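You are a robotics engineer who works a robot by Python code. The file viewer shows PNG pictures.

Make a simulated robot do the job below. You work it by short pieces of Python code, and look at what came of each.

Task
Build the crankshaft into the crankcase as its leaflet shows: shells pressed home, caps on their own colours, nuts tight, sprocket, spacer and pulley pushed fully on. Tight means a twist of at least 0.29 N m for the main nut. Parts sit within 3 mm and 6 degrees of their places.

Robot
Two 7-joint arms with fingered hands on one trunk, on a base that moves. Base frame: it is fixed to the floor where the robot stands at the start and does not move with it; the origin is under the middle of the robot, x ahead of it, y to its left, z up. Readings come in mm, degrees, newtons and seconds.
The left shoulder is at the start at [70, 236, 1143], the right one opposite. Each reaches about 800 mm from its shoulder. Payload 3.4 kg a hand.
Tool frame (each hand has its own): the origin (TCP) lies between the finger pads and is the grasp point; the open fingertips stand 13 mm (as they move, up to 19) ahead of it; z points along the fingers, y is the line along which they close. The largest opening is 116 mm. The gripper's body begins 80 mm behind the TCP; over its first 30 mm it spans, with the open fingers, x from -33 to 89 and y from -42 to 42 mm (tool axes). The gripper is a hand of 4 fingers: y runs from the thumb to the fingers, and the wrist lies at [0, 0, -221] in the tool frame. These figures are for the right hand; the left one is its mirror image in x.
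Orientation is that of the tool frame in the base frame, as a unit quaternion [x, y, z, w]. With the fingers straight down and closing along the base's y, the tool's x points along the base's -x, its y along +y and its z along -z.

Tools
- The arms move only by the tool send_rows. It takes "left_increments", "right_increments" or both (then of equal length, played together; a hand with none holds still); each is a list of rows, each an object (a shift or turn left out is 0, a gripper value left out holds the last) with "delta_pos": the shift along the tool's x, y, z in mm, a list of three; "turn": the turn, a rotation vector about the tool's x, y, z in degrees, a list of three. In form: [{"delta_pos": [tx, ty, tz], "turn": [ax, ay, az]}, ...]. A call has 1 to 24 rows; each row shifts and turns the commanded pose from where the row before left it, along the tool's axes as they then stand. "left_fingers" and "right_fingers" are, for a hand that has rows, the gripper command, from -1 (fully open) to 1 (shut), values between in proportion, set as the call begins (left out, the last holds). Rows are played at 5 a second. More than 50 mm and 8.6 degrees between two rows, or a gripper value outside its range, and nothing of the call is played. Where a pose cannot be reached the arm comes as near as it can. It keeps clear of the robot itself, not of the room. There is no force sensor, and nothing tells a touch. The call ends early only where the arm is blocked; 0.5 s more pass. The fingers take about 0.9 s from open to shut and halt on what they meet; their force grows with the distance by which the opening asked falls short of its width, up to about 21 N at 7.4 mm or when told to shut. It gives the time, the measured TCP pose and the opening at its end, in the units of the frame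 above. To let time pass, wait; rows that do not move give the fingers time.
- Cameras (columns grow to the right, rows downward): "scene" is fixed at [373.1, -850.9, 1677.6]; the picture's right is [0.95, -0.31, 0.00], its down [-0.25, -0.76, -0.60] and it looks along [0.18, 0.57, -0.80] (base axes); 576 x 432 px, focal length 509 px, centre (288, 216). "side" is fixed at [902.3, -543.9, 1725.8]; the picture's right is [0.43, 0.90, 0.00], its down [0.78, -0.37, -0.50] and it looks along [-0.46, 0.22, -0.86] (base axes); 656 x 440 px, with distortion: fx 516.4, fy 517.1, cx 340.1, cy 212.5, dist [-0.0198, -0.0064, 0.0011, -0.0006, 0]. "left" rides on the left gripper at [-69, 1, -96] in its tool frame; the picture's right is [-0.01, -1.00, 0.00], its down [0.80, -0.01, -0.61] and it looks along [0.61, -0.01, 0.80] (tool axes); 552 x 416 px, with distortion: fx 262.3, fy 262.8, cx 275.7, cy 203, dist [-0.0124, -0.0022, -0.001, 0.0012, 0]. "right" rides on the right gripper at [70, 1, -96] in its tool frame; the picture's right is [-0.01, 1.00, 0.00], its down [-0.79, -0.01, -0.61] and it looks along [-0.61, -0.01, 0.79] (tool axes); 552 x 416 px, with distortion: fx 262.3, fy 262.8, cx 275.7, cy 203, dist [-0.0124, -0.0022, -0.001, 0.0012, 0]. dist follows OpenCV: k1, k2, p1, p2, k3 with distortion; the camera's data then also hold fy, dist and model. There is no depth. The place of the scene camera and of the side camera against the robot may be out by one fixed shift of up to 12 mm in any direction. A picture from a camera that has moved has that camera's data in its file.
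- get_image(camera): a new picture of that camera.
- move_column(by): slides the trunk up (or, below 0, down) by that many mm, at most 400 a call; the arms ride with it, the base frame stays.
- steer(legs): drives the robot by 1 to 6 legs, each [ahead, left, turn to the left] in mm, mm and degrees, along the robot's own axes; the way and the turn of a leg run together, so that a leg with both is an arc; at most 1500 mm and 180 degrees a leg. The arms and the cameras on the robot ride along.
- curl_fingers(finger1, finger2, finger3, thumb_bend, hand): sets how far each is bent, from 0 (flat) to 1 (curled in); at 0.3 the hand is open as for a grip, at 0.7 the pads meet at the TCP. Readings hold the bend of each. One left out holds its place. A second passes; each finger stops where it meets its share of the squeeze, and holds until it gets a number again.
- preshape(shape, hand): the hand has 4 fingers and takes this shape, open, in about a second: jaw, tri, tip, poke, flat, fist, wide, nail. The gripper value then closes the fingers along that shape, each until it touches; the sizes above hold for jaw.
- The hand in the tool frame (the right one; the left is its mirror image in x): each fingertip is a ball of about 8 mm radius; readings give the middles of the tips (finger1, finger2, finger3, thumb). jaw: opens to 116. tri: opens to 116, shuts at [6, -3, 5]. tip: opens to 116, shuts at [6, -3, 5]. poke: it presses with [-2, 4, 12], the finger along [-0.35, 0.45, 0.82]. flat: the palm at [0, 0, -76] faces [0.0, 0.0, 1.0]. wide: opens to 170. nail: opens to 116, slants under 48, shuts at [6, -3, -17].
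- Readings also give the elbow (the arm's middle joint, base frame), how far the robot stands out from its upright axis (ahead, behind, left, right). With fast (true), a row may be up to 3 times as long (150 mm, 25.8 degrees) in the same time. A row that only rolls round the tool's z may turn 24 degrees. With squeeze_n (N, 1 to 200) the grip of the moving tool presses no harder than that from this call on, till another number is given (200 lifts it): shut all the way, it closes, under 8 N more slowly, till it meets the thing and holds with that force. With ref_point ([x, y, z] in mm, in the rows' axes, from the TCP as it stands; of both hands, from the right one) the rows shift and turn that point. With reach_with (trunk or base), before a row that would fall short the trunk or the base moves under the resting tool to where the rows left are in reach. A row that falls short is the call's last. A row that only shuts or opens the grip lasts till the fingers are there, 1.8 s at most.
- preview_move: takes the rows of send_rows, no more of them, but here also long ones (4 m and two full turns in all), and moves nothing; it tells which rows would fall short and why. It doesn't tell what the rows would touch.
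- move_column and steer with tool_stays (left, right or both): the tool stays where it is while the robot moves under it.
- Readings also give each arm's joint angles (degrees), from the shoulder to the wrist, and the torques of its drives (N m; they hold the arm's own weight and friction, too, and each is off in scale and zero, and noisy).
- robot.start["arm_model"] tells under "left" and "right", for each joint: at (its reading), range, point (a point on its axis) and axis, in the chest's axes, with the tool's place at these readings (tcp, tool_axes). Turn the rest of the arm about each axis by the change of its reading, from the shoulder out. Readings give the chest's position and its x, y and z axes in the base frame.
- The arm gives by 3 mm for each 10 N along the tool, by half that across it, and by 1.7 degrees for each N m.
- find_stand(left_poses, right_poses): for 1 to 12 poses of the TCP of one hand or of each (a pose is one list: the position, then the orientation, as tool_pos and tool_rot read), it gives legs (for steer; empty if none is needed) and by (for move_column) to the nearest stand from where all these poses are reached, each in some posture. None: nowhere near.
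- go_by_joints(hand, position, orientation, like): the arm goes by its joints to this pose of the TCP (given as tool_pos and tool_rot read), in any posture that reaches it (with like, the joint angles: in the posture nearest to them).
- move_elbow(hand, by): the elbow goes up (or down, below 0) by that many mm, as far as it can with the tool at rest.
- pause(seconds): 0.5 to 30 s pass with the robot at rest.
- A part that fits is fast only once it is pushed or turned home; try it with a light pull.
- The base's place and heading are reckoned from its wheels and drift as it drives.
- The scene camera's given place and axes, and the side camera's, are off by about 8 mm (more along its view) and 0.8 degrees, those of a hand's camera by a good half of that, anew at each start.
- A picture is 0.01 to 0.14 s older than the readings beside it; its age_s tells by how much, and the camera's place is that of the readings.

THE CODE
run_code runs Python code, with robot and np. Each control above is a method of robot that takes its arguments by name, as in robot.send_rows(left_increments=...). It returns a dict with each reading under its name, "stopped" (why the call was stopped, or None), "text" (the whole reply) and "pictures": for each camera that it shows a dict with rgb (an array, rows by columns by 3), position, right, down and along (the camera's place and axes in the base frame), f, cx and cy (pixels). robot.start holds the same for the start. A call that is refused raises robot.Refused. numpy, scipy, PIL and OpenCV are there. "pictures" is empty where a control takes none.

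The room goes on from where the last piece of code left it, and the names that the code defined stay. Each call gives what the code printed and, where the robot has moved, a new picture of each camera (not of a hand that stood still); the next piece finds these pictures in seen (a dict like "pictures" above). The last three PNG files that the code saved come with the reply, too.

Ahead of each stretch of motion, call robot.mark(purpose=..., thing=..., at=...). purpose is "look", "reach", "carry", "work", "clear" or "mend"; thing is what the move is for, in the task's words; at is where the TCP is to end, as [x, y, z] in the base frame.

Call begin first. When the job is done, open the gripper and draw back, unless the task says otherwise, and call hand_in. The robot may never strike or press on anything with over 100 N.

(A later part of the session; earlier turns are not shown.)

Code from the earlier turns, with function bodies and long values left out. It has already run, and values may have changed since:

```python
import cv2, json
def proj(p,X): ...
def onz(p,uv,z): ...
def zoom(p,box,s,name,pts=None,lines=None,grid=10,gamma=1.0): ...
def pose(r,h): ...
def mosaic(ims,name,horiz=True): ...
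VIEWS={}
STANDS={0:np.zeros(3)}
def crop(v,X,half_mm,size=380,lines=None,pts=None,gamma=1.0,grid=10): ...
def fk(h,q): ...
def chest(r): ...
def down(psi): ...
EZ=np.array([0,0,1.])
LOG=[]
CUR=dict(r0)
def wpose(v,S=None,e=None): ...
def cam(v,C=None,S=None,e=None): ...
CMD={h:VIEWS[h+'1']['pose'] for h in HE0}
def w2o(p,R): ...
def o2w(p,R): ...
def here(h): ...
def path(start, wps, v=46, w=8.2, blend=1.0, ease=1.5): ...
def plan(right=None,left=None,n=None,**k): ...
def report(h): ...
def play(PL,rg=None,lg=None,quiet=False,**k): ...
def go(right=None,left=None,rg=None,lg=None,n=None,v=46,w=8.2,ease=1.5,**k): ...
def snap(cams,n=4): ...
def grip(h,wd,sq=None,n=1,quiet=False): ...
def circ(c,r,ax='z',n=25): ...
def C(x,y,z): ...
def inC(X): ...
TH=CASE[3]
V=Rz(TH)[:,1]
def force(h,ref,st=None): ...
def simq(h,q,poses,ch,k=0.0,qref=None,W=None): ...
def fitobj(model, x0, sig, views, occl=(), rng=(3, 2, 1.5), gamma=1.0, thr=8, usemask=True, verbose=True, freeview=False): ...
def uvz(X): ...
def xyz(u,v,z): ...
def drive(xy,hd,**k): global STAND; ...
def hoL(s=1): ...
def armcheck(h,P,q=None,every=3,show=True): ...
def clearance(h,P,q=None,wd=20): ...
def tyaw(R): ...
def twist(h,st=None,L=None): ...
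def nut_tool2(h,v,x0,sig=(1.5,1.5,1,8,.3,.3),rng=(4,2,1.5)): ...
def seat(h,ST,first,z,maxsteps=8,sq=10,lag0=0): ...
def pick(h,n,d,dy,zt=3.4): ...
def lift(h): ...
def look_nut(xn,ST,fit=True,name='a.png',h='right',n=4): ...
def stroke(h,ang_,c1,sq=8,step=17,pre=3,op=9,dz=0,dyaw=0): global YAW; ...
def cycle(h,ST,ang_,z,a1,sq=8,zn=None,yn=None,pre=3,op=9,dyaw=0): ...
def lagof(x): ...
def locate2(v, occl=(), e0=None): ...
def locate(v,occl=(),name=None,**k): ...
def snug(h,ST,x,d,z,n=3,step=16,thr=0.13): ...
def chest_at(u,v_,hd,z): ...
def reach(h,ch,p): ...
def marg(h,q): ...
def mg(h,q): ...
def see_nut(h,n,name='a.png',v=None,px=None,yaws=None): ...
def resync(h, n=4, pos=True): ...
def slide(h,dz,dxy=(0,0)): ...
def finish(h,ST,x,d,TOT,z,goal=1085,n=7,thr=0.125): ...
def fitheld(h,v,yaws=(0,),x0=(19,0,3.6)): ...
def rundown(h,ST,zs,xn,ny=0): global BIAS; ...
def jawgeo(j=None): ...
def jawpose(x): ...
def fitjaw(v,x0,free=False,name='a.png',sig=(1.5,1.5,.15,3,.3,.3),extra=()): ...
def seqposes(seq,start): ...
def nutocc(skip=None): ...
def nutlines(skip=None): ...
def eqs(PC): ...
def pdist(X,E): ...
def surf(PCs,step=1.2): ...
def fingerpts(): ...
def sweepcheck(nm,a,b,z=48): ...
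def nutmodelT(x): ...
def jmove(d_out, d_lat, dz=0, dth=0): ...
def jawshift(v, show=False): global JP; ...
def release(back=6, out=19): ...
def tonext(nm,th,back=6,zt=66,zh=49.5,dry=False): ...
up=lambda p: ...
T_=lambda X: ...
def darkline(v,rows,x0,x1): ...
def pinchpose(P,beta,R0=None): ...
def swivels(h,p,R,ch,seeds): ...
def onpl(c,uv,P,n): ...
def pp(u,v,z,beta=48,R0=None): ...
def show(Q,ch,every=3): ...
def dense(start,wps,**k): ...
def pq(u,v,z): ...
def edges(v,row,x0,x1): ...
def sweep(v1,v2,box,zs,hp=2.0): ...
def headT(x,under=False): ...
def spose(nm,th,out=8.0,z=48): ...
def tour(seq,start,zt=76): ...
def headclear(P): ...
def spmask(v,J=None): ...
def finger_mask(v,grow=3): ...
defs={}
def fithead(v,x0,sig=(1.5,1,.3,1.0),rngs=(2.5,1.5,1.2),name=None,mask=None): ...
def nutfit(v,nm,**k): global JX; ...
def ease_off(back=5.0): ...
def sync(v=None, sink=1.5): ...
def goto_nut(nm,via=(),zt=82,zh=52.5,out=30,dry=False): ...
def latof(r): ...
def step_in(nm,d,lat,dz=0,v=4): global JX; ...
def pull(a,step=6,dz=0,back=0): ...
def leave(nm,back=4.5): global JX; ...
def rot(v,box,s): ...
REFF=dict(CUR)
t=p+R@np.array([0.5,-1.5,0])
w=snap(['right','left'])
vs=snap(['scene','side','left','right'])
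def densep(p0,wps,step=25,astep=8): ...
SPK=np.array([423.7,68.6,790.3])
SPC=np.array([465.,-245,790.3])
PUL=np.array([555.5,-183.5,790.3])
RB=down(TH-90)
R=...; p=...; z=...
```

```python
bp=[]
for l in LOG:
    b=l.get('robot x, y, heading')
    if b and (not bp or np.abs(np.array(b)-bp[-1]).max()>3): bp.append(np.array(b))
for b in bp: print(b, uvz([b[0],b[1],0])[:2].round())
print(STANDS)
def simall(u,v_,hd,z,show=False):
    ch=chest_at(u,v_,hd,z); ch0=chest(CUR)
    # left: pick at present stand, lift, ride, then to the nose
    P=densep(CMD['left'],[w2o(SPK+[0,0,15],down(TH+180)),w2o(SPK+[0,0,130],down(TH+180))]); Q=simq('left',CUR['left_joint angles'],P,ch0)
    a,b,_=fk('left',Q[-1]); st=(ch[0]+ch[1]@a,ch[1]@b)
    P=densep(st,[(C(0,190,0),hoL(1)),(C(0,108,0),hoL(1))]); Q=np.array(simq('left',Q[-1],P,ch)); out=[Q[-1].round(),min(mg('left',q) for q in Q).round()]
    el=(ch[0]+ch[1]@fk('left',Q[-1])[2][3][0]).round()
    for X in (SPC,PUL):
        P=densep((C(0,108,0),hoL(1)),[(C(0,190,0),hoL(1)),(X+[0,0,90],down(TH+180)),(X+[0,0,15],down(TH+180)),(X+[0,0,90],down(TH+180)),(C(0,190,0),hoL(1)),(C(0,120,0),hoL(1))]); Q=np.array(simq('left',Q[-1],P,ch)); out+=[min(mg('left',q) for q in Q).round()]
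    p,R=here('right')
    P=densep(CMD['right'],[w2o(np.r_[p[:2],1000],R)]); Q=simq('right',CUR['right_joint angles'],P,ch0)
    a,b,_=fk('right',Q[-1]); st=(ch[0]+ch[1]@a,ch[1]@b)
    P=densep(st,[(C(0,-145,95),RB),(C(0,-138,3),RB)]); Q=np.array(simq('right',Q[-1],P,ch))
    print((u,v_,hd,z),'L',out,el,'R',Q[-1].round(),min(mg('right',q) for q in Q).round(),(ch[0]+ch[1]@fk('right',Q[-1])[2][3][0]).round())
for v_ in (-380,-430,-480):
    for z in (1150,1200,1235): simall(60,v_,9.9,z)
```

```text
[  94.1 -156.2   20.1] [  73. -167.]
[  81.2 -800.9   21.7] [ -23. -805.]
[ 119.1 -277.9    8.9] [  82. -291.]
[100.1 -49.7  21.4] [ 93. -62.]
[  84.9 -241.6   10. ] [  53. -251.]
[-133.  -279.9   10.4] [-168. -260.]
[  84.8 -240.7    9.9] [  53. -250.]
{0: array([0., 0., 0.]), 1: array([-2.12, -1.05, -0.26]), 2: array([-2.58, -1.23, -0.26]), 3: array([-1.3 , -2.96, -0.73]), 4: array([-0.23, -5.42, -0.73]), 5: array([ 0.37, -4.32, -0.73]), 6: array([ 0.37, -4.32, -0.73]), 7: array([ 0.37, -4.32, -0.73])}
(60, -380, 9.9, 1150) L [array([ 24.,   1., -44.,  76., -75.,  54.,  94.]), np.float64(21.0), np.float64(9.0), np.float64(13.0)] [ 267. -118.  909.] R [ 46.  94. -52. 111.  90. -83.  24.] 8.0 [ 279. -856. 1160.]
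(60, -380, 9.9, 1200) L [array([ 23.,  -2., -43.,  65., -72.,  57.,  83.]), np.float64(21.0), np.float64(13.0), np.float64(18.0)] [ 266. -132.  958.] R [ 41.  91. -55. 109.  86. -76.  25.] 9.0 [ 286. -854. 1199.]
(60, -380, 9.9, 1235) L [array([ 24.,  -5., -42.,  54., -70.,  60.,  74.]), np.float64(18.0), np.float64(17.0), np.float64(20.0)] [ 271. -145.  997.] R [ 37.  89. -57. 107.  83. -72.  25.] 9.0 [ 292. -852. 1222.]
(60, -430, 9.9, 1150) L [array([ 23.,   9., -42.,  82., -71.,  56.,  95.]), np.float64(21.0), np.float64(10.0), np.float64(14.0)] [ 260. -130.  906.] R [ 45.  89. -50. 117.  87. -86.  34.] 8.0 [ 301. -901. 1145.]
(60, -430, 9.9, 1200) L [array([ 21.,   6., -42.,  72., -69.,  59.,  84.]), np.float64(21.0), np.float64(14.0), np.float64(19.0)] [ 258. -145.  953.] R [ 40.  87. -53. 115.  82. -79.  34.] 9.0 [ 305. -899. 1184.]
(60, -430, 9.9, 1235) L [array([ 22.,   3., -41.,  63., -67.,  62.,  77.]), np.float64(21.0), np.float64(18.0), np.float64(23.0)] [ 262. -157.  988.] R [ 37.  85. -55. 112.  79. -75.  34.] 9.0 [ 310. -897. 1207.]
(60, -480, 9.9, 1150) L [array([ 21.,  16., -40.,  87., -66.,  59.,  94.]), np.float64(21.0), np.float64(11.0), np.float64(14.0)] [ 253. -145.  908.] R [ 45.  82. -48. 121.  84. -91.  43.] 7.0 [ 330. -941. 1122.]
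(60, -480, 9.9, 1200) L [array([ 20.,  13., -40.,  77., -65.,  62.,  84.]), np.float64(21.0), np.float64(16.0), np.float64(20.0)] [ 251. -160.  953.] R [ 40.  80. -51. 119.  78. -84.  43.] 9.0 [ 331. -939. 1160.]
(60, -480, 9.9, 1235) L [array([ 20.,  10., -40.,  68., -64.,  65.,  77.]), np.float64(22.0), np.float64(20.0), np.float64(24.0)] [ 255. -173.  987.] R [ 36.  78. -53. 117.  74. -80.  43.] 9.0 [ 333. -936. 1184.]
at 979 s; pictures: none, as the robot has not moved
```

```python
p,R=here('right'); print(p,tyaw(R))
wr=[(p+[0,0,60],R,30),(p+[-10,-15,150],down(-15)),(C(-10,130,110),down(-55)),(C(0,40,110),RB)]
PL=plan(right=wr); Q=armcheck('right',PL['right'],every=2); clearance('right',PL['right'])
print([ (inC(o2w(*x)[0]).round()) for x in PL['right']])
```

```text
[ 566.16 -327.25  806.  ] 7.181037118105344
0 [ 48  38 -71  93  58 -83 -37] elbow [ 319 -622 1088] wrist [ 519 -398 1038] tcp [ 519 -397  816]
2 [ 52  41 -67 100  62 -91 -32] elbow [ 323 -634 1105] wrist [ 518 -399 1095] tcp [ 518 -399  874]
4 [ 54  44 -61 107  67 -99 -15] elbow [ 323 -647 1123] wrist [ 510 -409 1161] tcp [ 509 -409  939]
6 [  53   52  -55  114   72 -102   -1] elbow [ 300 -678 1138] wrist [ 495 -450 1194] tcp [ 495 -450  972]
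8 [  51   63  -49  119   78 -102   11] elbow [ 264 -712 1161] wrist [ 478 -502 1216] tcp [ 478 -502  994]
10 [ 48  74 -45 120  83 -99  20] elbow [ 227 -736 1188] wrist [ 467 -552 1231] tcp [ 467 -552 1009]
12 [ 46  81 -44 116  86 -95  28] elbow [ 203 -746 1207] wrist [ 469 -599 1231] tcp [ 469 -599 1009]
14 [ 45  84 -44 113  87 -93  33] elbow [ 191 -750 1218] wrist [ 470 -628 1231] tcp [ 470 -628 1009]
right 15 case clearance 64 lowest 883 end q [ 45  84 -44 113  87 -93  33] margin J6 13
[array([ 34., 274., -83.]), array([ 34., 274., -56.]), array([ 32., 272., -25.]), array([ 29., 267.,   7.]), array([ 24., 261.,  40.]), array([ 19., 245.,  62.]), array([ 13., 219.,  73.]), array([  6., 193.,  84.]), array([ -1., 167.,  95.]), array([ -7., 141., 105.]), array([ -8., 116., 110.]), array([ -6.,  92., 110.]), array([ -3.,  69., 110.]), array([ -1.,  48., 110.]), array([ -0.,  40., 110.])]
at 979 s; pictures: none, as the robot has not moved
```

```python
robot.mark(purpose='clear',thing='spanner',at=w2o(*wr[-1][:2])[0].tolist())
play(PL)
vs=snap(['side','right']); 
mosaic([cv2.resize(VIEWS[v]['pic']['rgb'],None,fx=1.5,fy=1.5,interpolation=cv2.INTER_CUBIC) for v in vs[:2]],'a.png')
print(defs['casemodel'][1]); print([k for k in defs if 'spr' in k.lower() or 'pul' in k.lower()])
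```

```text
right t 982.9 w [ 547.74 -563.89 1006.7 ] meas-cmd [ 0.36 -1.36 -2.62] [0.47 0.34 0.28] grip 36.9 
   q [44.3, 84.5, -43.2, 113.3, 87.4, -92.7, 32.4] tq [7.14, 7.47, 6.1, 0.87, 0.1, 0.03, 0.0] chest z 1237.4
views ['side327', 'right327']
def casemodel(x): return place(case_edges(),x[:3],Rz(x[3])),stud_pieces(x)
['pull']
at 983 s; pictures: scene, right, side, a.png
```

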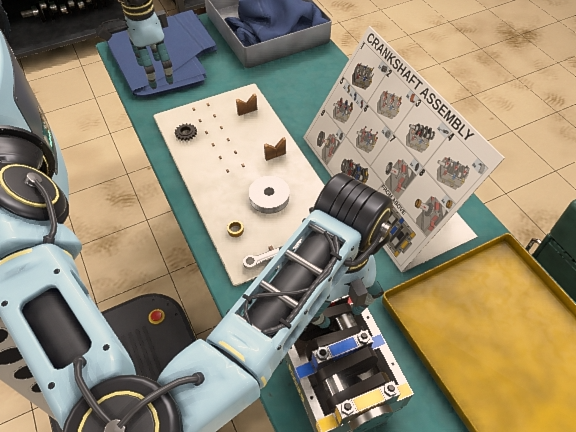

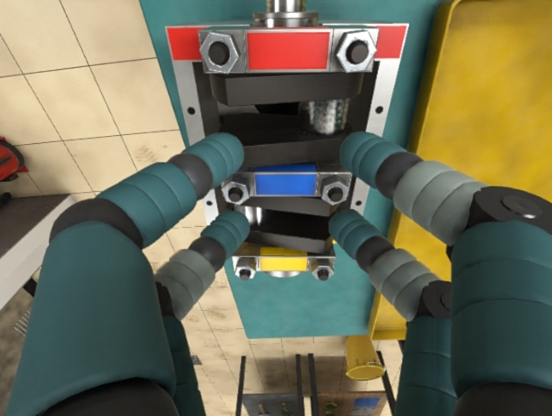

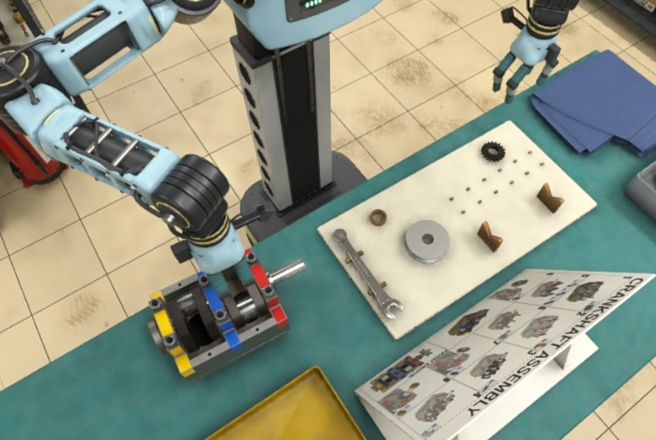

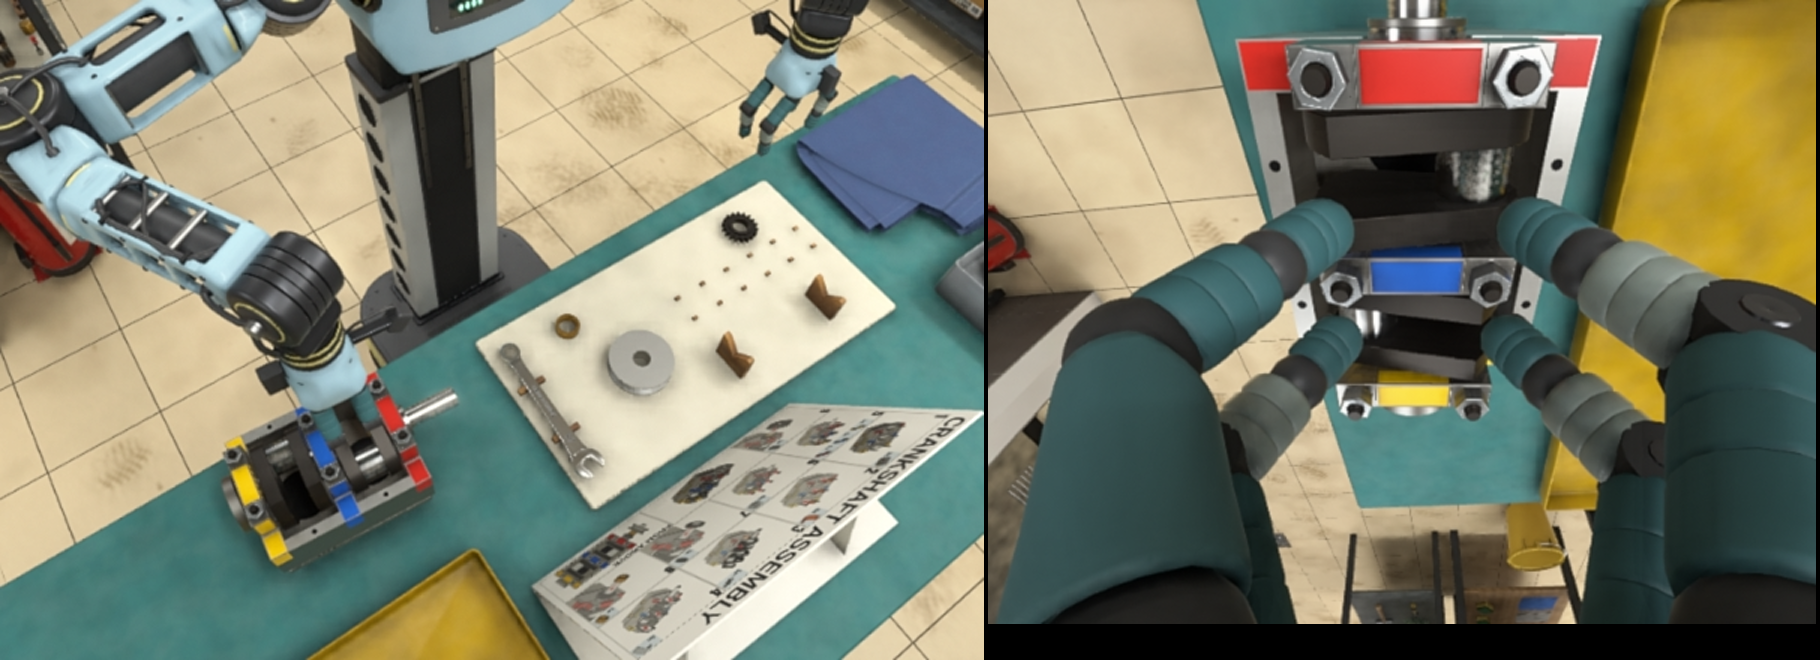

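```python
locate('right327')
def sprmodel(x):
    return [circ([x[0],x[1],x[2]],x[3],n=49)],[]
ims=[]
for v in ('left326','side327'):
    ims.append(crop(v,SPK+[0,0,10],45,600,lines=[circ(SPK+[0,0,12],12.3),circ(SPK+[0,0,12],18.5),circ(SPK+[0,0,10],28.5)]))
ims.append(crop('left326',SPK+[0,0,10],45,600))
mosaic(ims,'a.png')
```

```text
right327 score 181 eps [ 0.21 -1.45 -0.35  0.03 -0.02 -0.06]
tool in case [  0.13  37.99 108.25] [  0.19   0.7  -89.73] cmd [ -0.  40. 110.]
at 983 s; pictures: a.png
```

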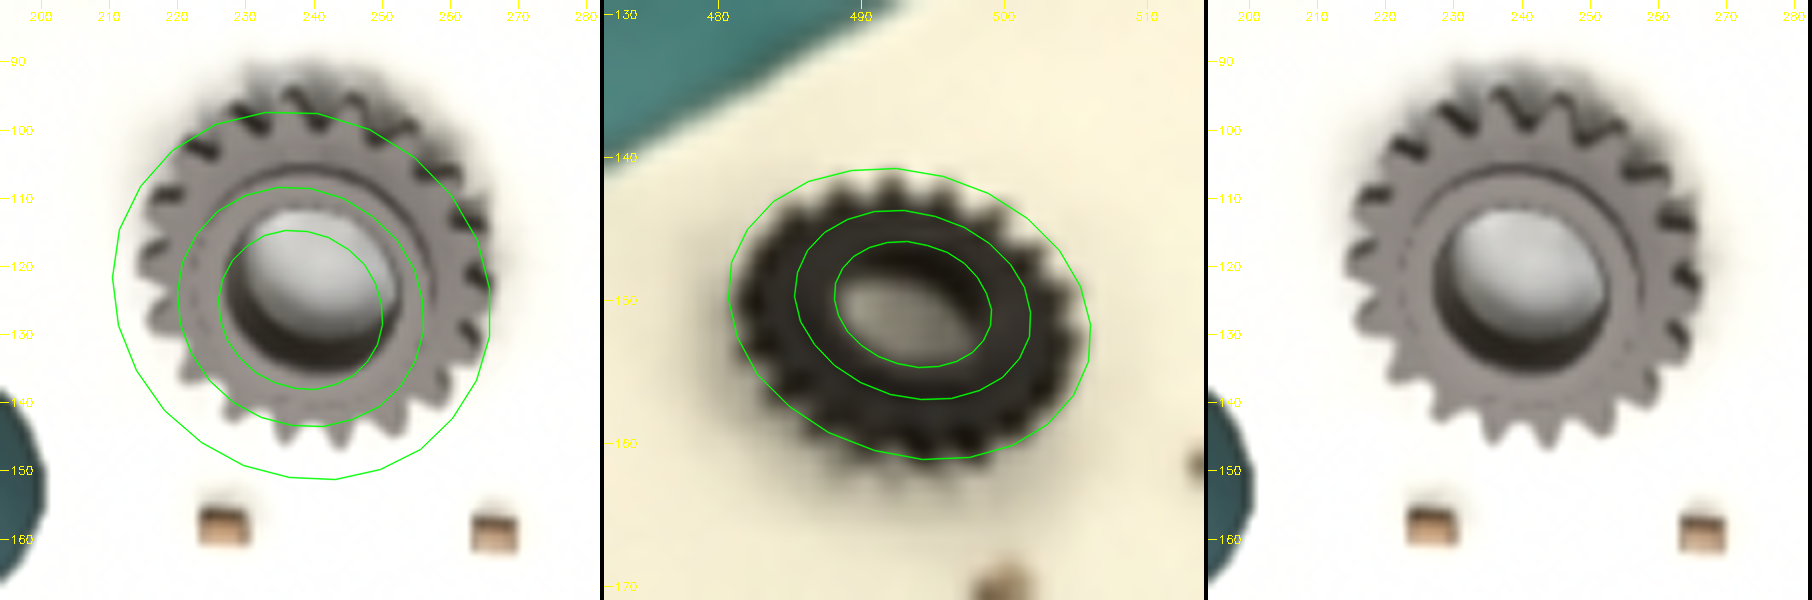

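```python
c=cam('left326'); g=onz(c,(240.0,123.4),802.3); print(g)
def ringm(z,rs): return lambda x:([circ([x[0],x[1],z],r,n=49) for r in x[2:]],[])
x=fitobj(ringm(802.3,0),[g[0],g[1],13.0],[2,2,1],['left326'],rng=(2,1.5)); 
SPK[:2]=x[:2]
RL=down(TH+184)
tgt=(np.r_[SPK[:2],852],RL)
robot.mark(purpose='reach',thing='sprocket',at=w2o(np.r_[SPK[:2],806],RL)[0].tolist())
PL=plan(left=[(np.r_[SPK[:2],885],RL),tgt+(25,)]); armcheck('left',PL['left'])
play(PL,lg=66)
v=snap(['left'])[0]
mosaic([zoom(cam(v),(100,20,452,300),3,None,grid=20)],'a.png')
```

```text
[419.93  70.27 802.3 ]
fit [420.96  70.13  12.64] ['left326 48 0.22']
0 [  34   76  -43  131 -104   91  139] elbow [ 175  252 1178] wrist [ 401   47 1176] tcp [401  47 955]
3 [  31   61  -53  118 -121   86  138] elbow [ 204  221 1115] wrist [ 427   15 1082] tcp [426  15 860]
4 [  30   61  -54  118 -121   86  137] elbow [ 203  220 1112] wrist [ 427   15 1073] tcp [426  15 852]
left t 984.5 w [422.68  69.26 851.1 ] meas-cmd [ 1.73 -0.85 -0.9 ] [-0.46 -0.03  0.04] grip 66.2 
   q [29.3, 61.3, -52.5, 117.9, -120.9, 85.2, 136.9] tq [4.34, 5.61, 4.55, 4.46, -0.11, -0.08, 0.02] chest z 1237.4
views ['left328']
at 984 s; pictures: scene, left, side, a.png
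```

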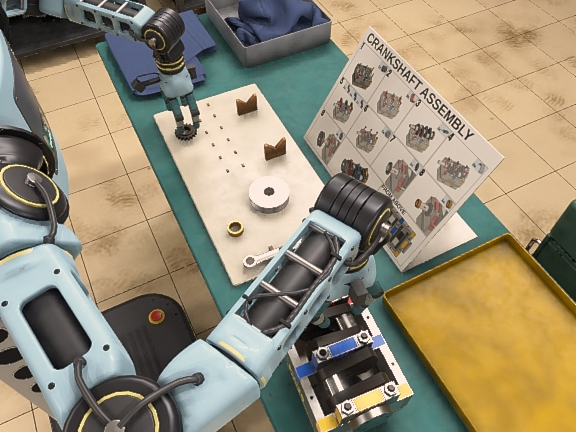

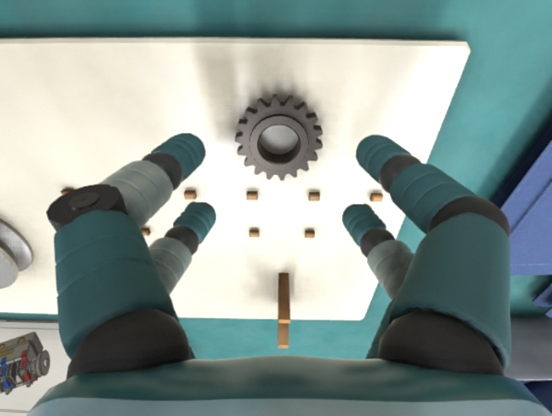

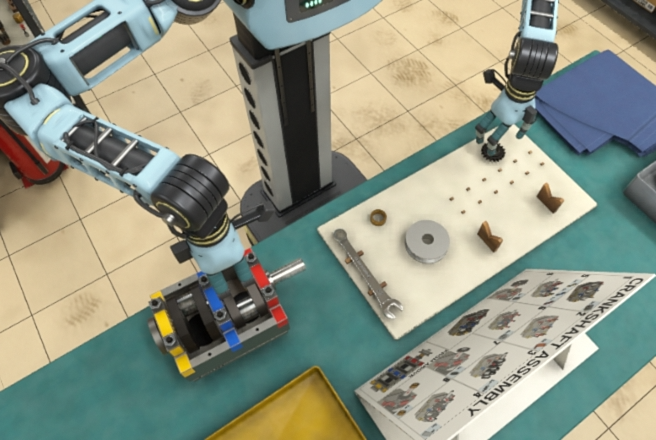

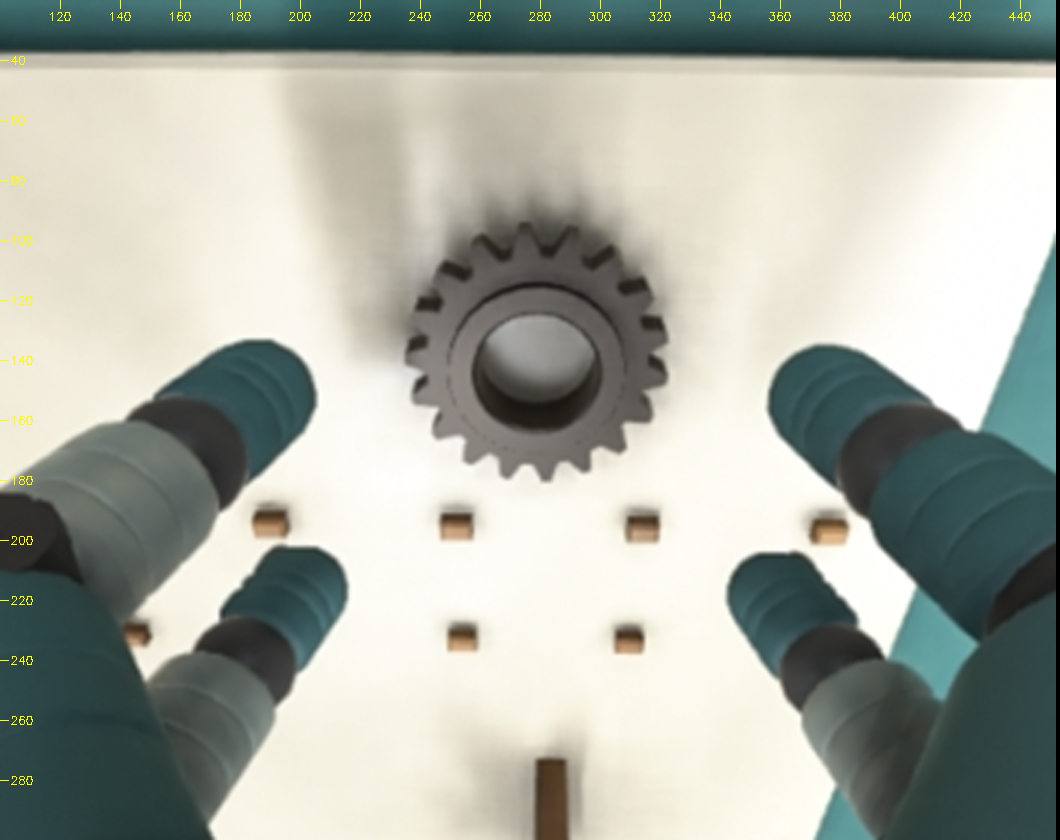

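```python
def arcp(c,r,a0,a1,n=25):
    t=np.radians(np.linspace(a0,a1,n)); return np.c_[c[0]+r*np.cos(t),c[1]+r*np.sin(t),np.full(n,c[2])]
def m(x):
    return [circ([x[0],x[1],x[2]],x[3],n=61),arcp([x[0],x[1],x[2]],x[4],110,260),arcp([x[0],x[1],790.3],x[3],-60,75)],[]
x=fitobj(m,[SPK[0],SPK[1],802.3,12.6,18.5],[3,3,2,1,1],['left328'],rng=(2.5,1.5,1)); xs=x
print(fitobj(m,x,[3,3,2,1,1],['left326'],rng=(2,1.5,1)))
c=cam('left328')
mosaic([crop('left328',np.r_[x[:2],800],36,800,lines=m(x)[0]+[circ([x[0],x[1],x[2]-2.5],26.5,n=61)],gamma=0.8),crop('left328',np.r_[x[:2],800],36,800,gamma=0.7)],'a.png')
tp,tR=wpose('left328'); print('in tool',tR.T@(np.r_[x[:2],x[2]]-tp), 'world d',np.r_[x[:2],x[2]]-tp)
```

```text
fit [420.01  69.07 804.82  12.64  17.6 ] ['left328 108 0.17']
fit [419.94  70.36 804.75  12.48  17.39] ['left326 108 0.15']
[419.94  70.36 804.75  12.48  17.39]
in tool [-2.97  0.37 46.91] world d [ -2.92  -1.12 -46.9 ]
at 984 s; pictures: a.png
```

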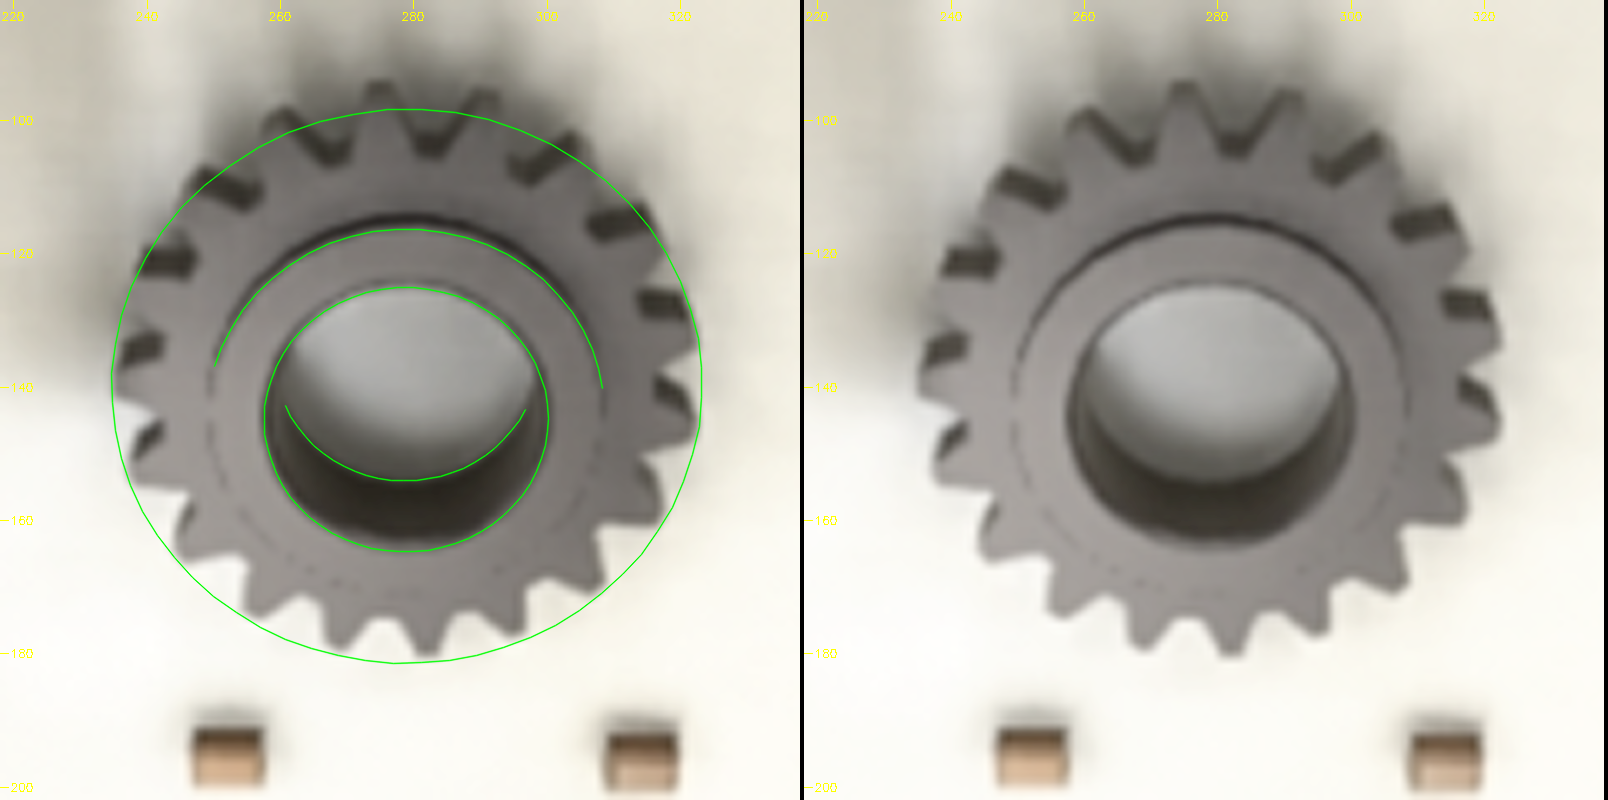

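```python
p,R=here('left'); t=np.r_[p[0]-2.2,p[1]-1.3,806.3]
go(left=[(np.r_[t[:2],825],R),(t,R,12)],v=25,lg=60)
v=snap(['left'])[0]
x=fitobj(m,xs,[3,3,.3,.1,.1],[v],rng=(3,1.5,1)); tp,tR=wpose(v); print('in tool',tR.T@(x[:3]-tp))
mosaic([zoom(cam(v),(130,60,430,300),4,None,grid=20,gamma=0.8,lines=[proj(cam(v),l) for l in m(x)[0]])],'a.png')
```

```text
left t 986.1 w [420.17  68.39 804.4 ] meas-cmd [ 1.41 -0.42 -1.9 ] [0.   0.   0.04] grip 59.0 
   q [26.4, 57.6, -55.6, 111.9, -126.5, 80.3, 135.8] tq [4.93, 5.81, 4.31, 4.5, -0.12, -0.01, 0.02] chest z 1237.4
views ['left329']
fit [419.15  70.04 804.42  12.79  17.67] ['left329 106 0.25']
in tool [-1.92 -1.3  -0.55]
at 986 s; pictures: scene, left, side, a.png
```

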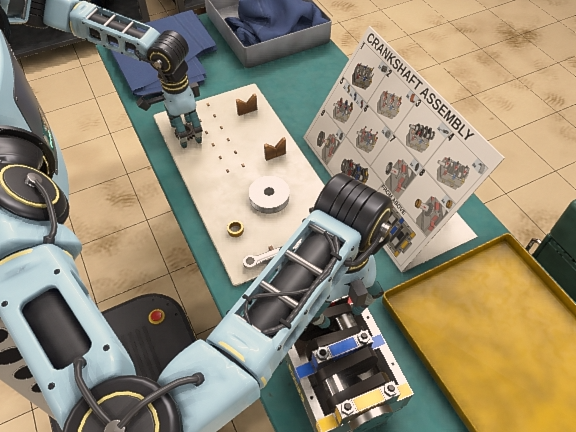

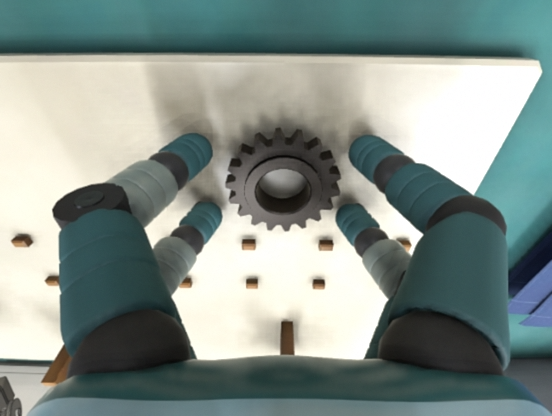

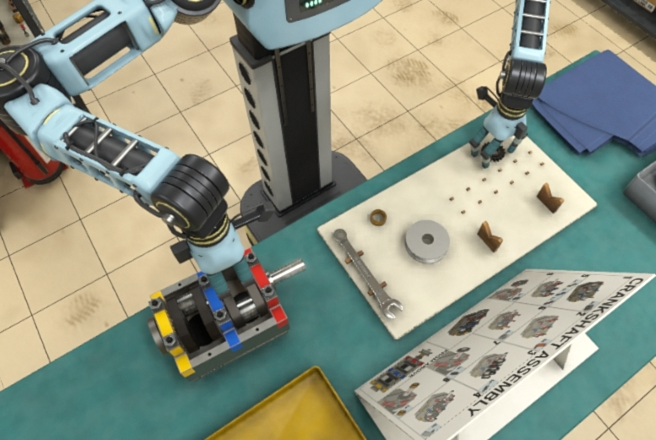

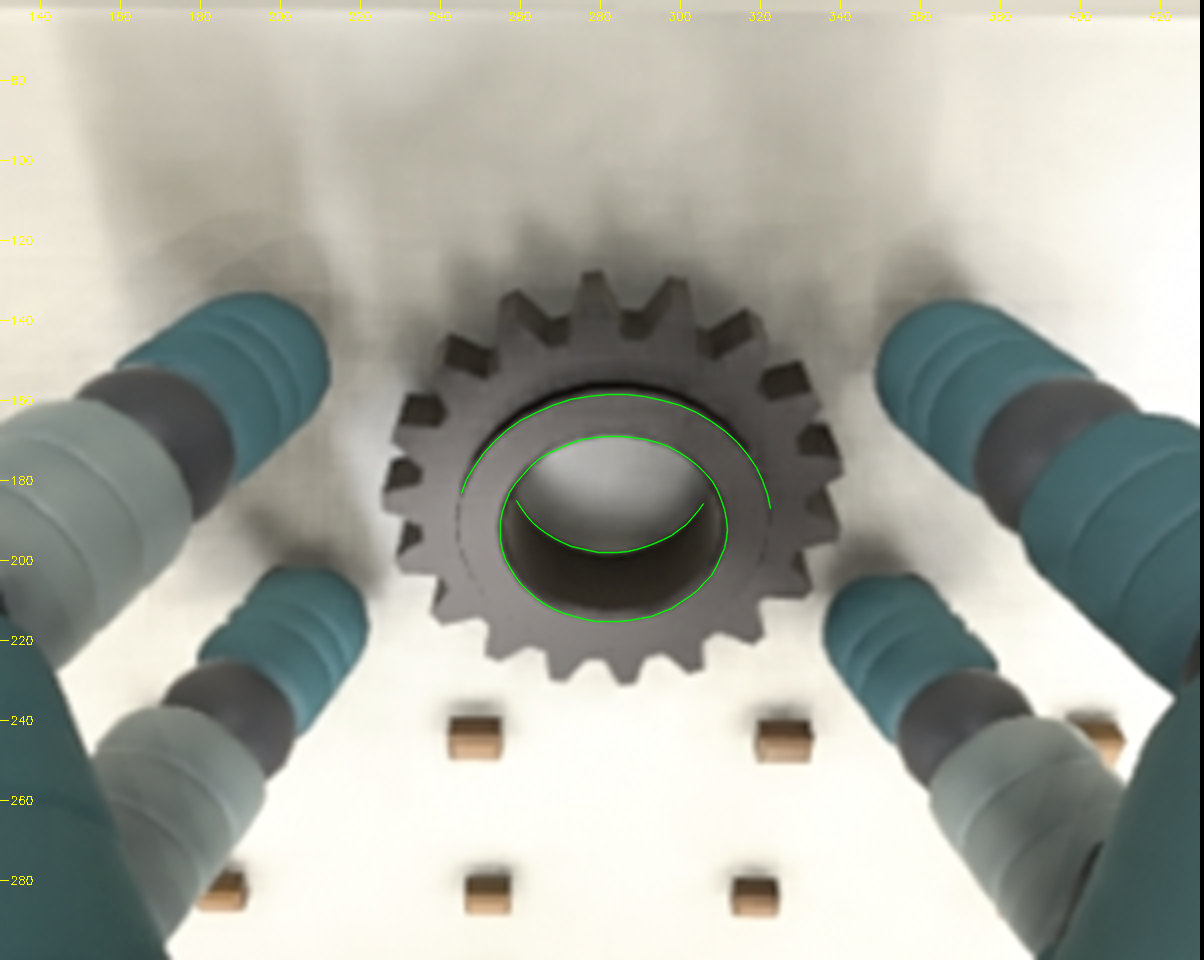

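```python
print(CUR['left_fingertips'])
grip('left',0,sq=10)
v=snap(['left'])[0]
x=fitobj(m,x,[3,3,.3,.1,.1],[v],rng=(4,2,1)); tp,tR=wpose(v); print('in tool',tR.T@(x[:3]-tp))
mosaic([zoom(cam(v),(130,60,430,300),4,None,grid=20,gamma=0.8,lines=[proj(cam(v),l) for l in m(x)[0]])],'a.png')
```

```text
[[-18.8, 36.7, 4.8], [18.8, 37.3, 5.1], [18.9, -36.5, 4.8], [-19.1, -38.1, 5.0]]
left t 987.6 w [420.27  68.39 804.4 ] meas-cmd [ 1.51 -0.42 -1.9 ] [ 0.01 -0.11  0.04] grip 35.9 
   q [26.4, 57.6, -55.6, 111.9, -126.5, 80.2, 135.8] tq [4.58, 5.67, 4.44, 4.26, -0.12, -0.05, -0.03] chest z 1237.4
   tips [[-19.1, 25.3, 4.9], [18.9, 24.0, 4.8], [19.2, -25.1, 5.1], [-19.2, -25.7, 4.3]]
views ['left330']
fit [419.92  68.93 804.38  12.82  17.69] ['left330 108 0.21']
in tool [-1.46 -0.12 -0.52]
at 988 s; pictures: scene, left, side, a.png
```

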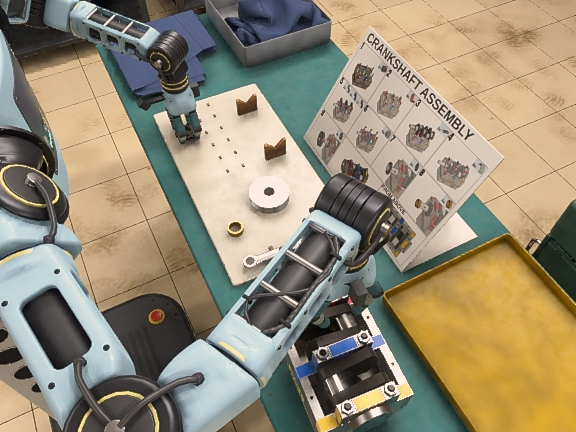

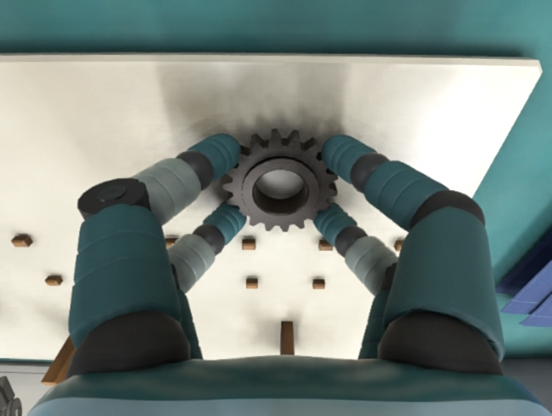

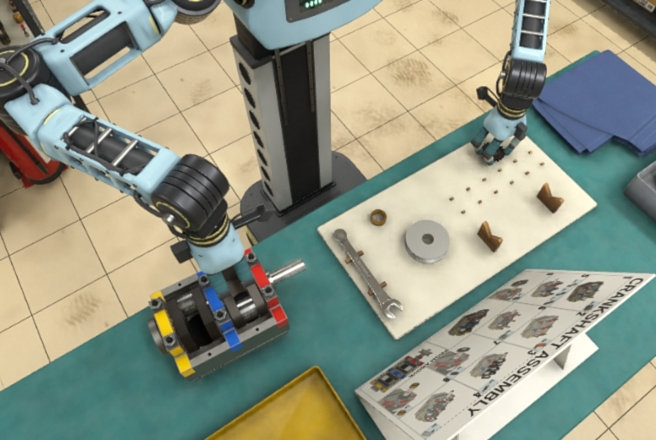

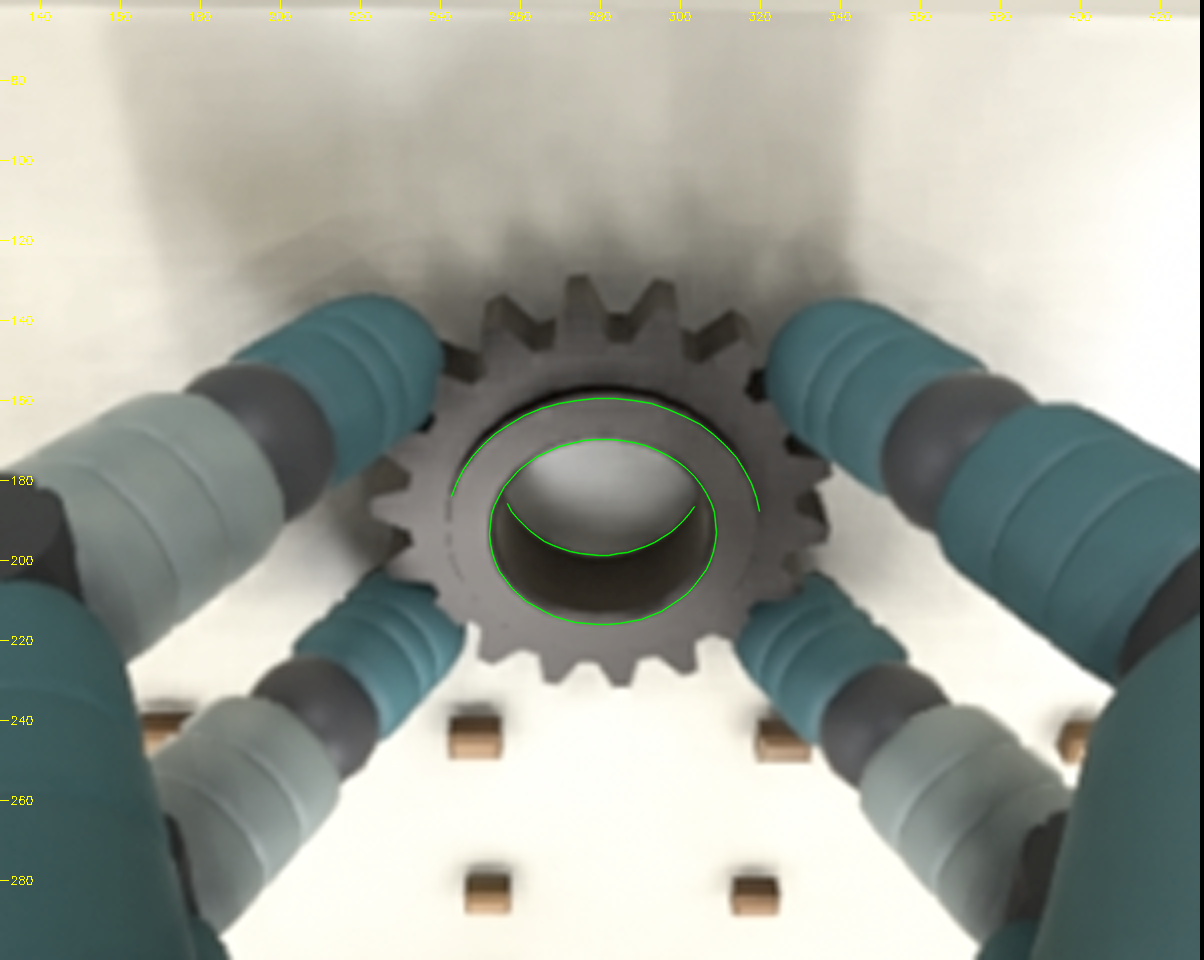

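```python
p,R=here('left')
robot.mark(purpose='carry',thing='sprocket',at=w2o(C(0,190,0),R)[0].tolist())
go(left=[(p+[0,0,12],R,8),(p+[0,0,45],R,25)],lg=0,squeeze_n=18)
print(CUR['left_fingertips'])
v=snap(['left'])[0]
mosaic([zoom(cam(v),(130,60,430,300),4,None,grid=20,gamma=0.8,lines=[proj(cam('left330'),l) for l in m(x)[0]])],'a.png')
```

```text
left t 989.2 w [420.57  68.18 850.  ] meas-cmd [ 1.81 -0.62 -1.3 ] [ 0.01 -0.11  0.04] grip 35.9 
   q [28.8, 60.7, -52.4, 118.2, -122.0, 85.7, 137.5] tq [5.25, 5.68, 5.07, 4.66, 0.06, 0.06, 0.0] chest z 1237.4
[[-19.4, 24.5, 3.9], [18.8, 23.6, 4.5], [19.0, -24.7, 3.6], [-20.0, -24.0, 2.8]]
views ['left331']
at 989 s; pictures: scene, left, side, a.png
```

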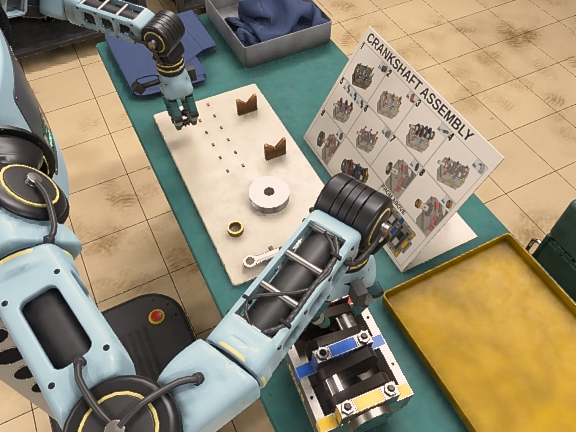

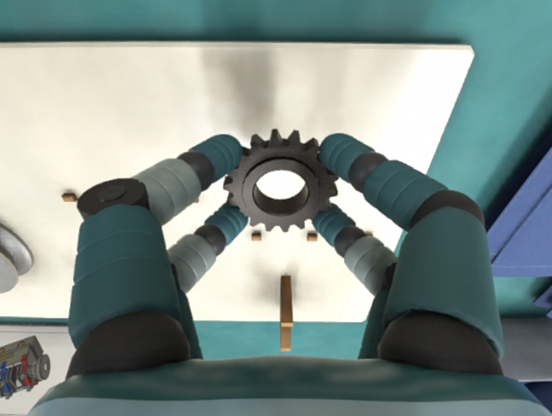

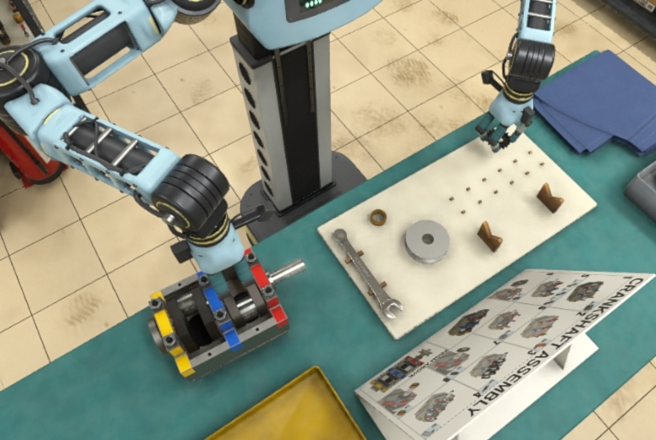

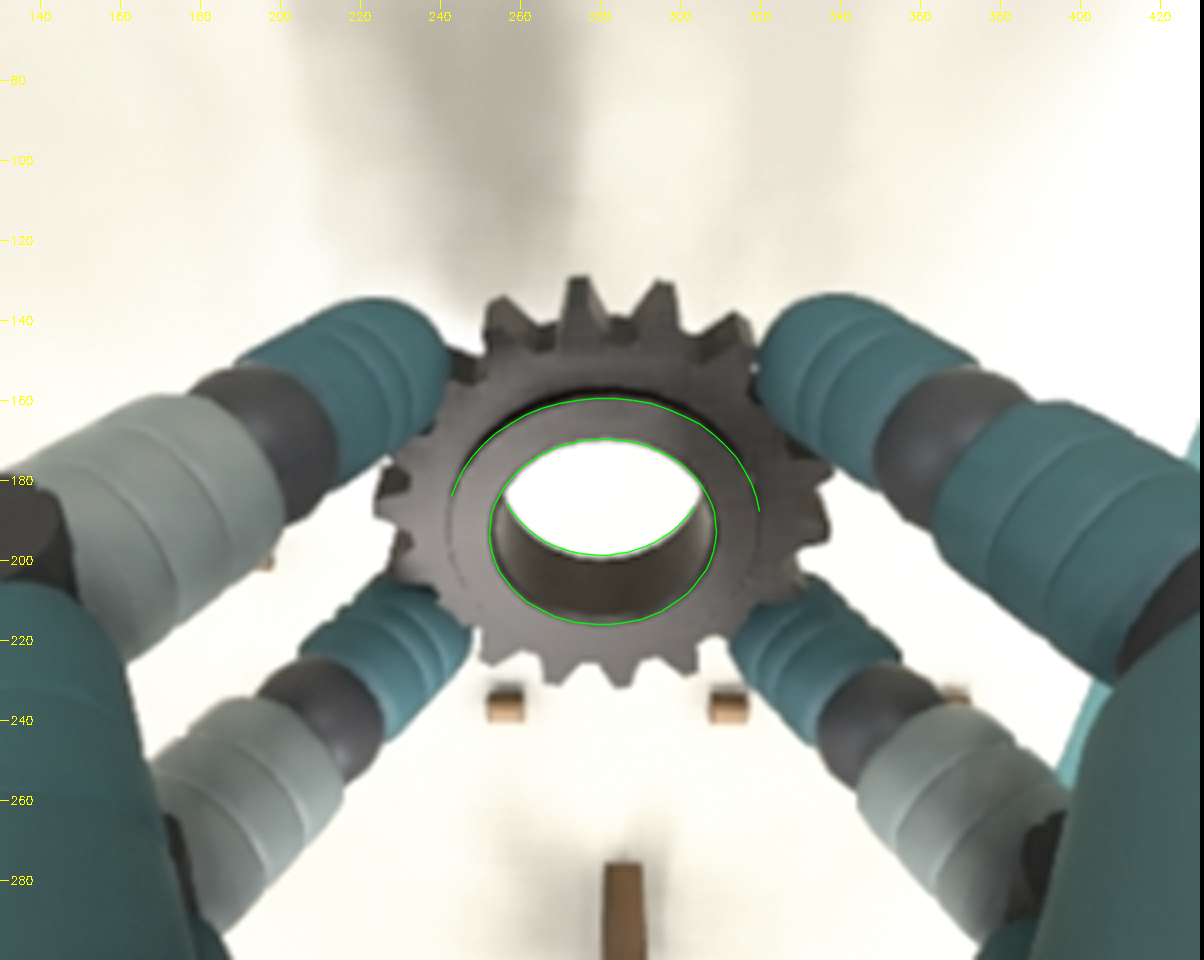

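```python
SPIN=(tR.T@(x[:3]-tp)).copy()
drive(xyz(53,-432,0),9.9)
report('left');report('right')
vs=snap(['side','right','left'])
mosaic([cv2.resize(VIEWS[v]['pic']['rgb'],None,fx=1.1,fy=1.1,interpolation=cv2.INTER_CUBIC) for v in vs],'a.png')
locate(vs[1])
```

```text
base [113.0, -423.4, 10.5] t 991.8
left t 991.8 w [ 442.98 -112.12  850.6 ] meas-cmd [ 1.61 -1.34 -0.7 ] [ 0.01 -0.11 -0.22] grip 35.9 
   q [28.8, 60.7, -52.4, 118.1, -121.9, 85.7, 137.5] tq [4.81, 6.92, 4.88, 4.55, -0.05, 0.01, 0.0] chest z 1235.2
right t 991.8 w [ 571.96 -742.81 1007.  ] meas-cmd [-4.64 -2.14 -2.32] [0.48 0.18 0.  ] grip 36.9 
   q [44.4, 84.5, -43.2, 113.4, 87.4, -92.7, 32.4] tq [7.19, 7.31, 6.12, 0.61, 0.07, 0.04, 0.01] chest z 1235.2
views ['side332', 'right332', 'left332']
right332 score 41 eps [-1.45 -0.24 -0.03  0.03 -0.    0.07]
tool in case [  11.68 -140.77  109.  ] [  0.24   0.58 -89.25] cmd [  17.95 -139.69  110.  ]
at 992 s; pictures: scene, right, left, side, a.png
```

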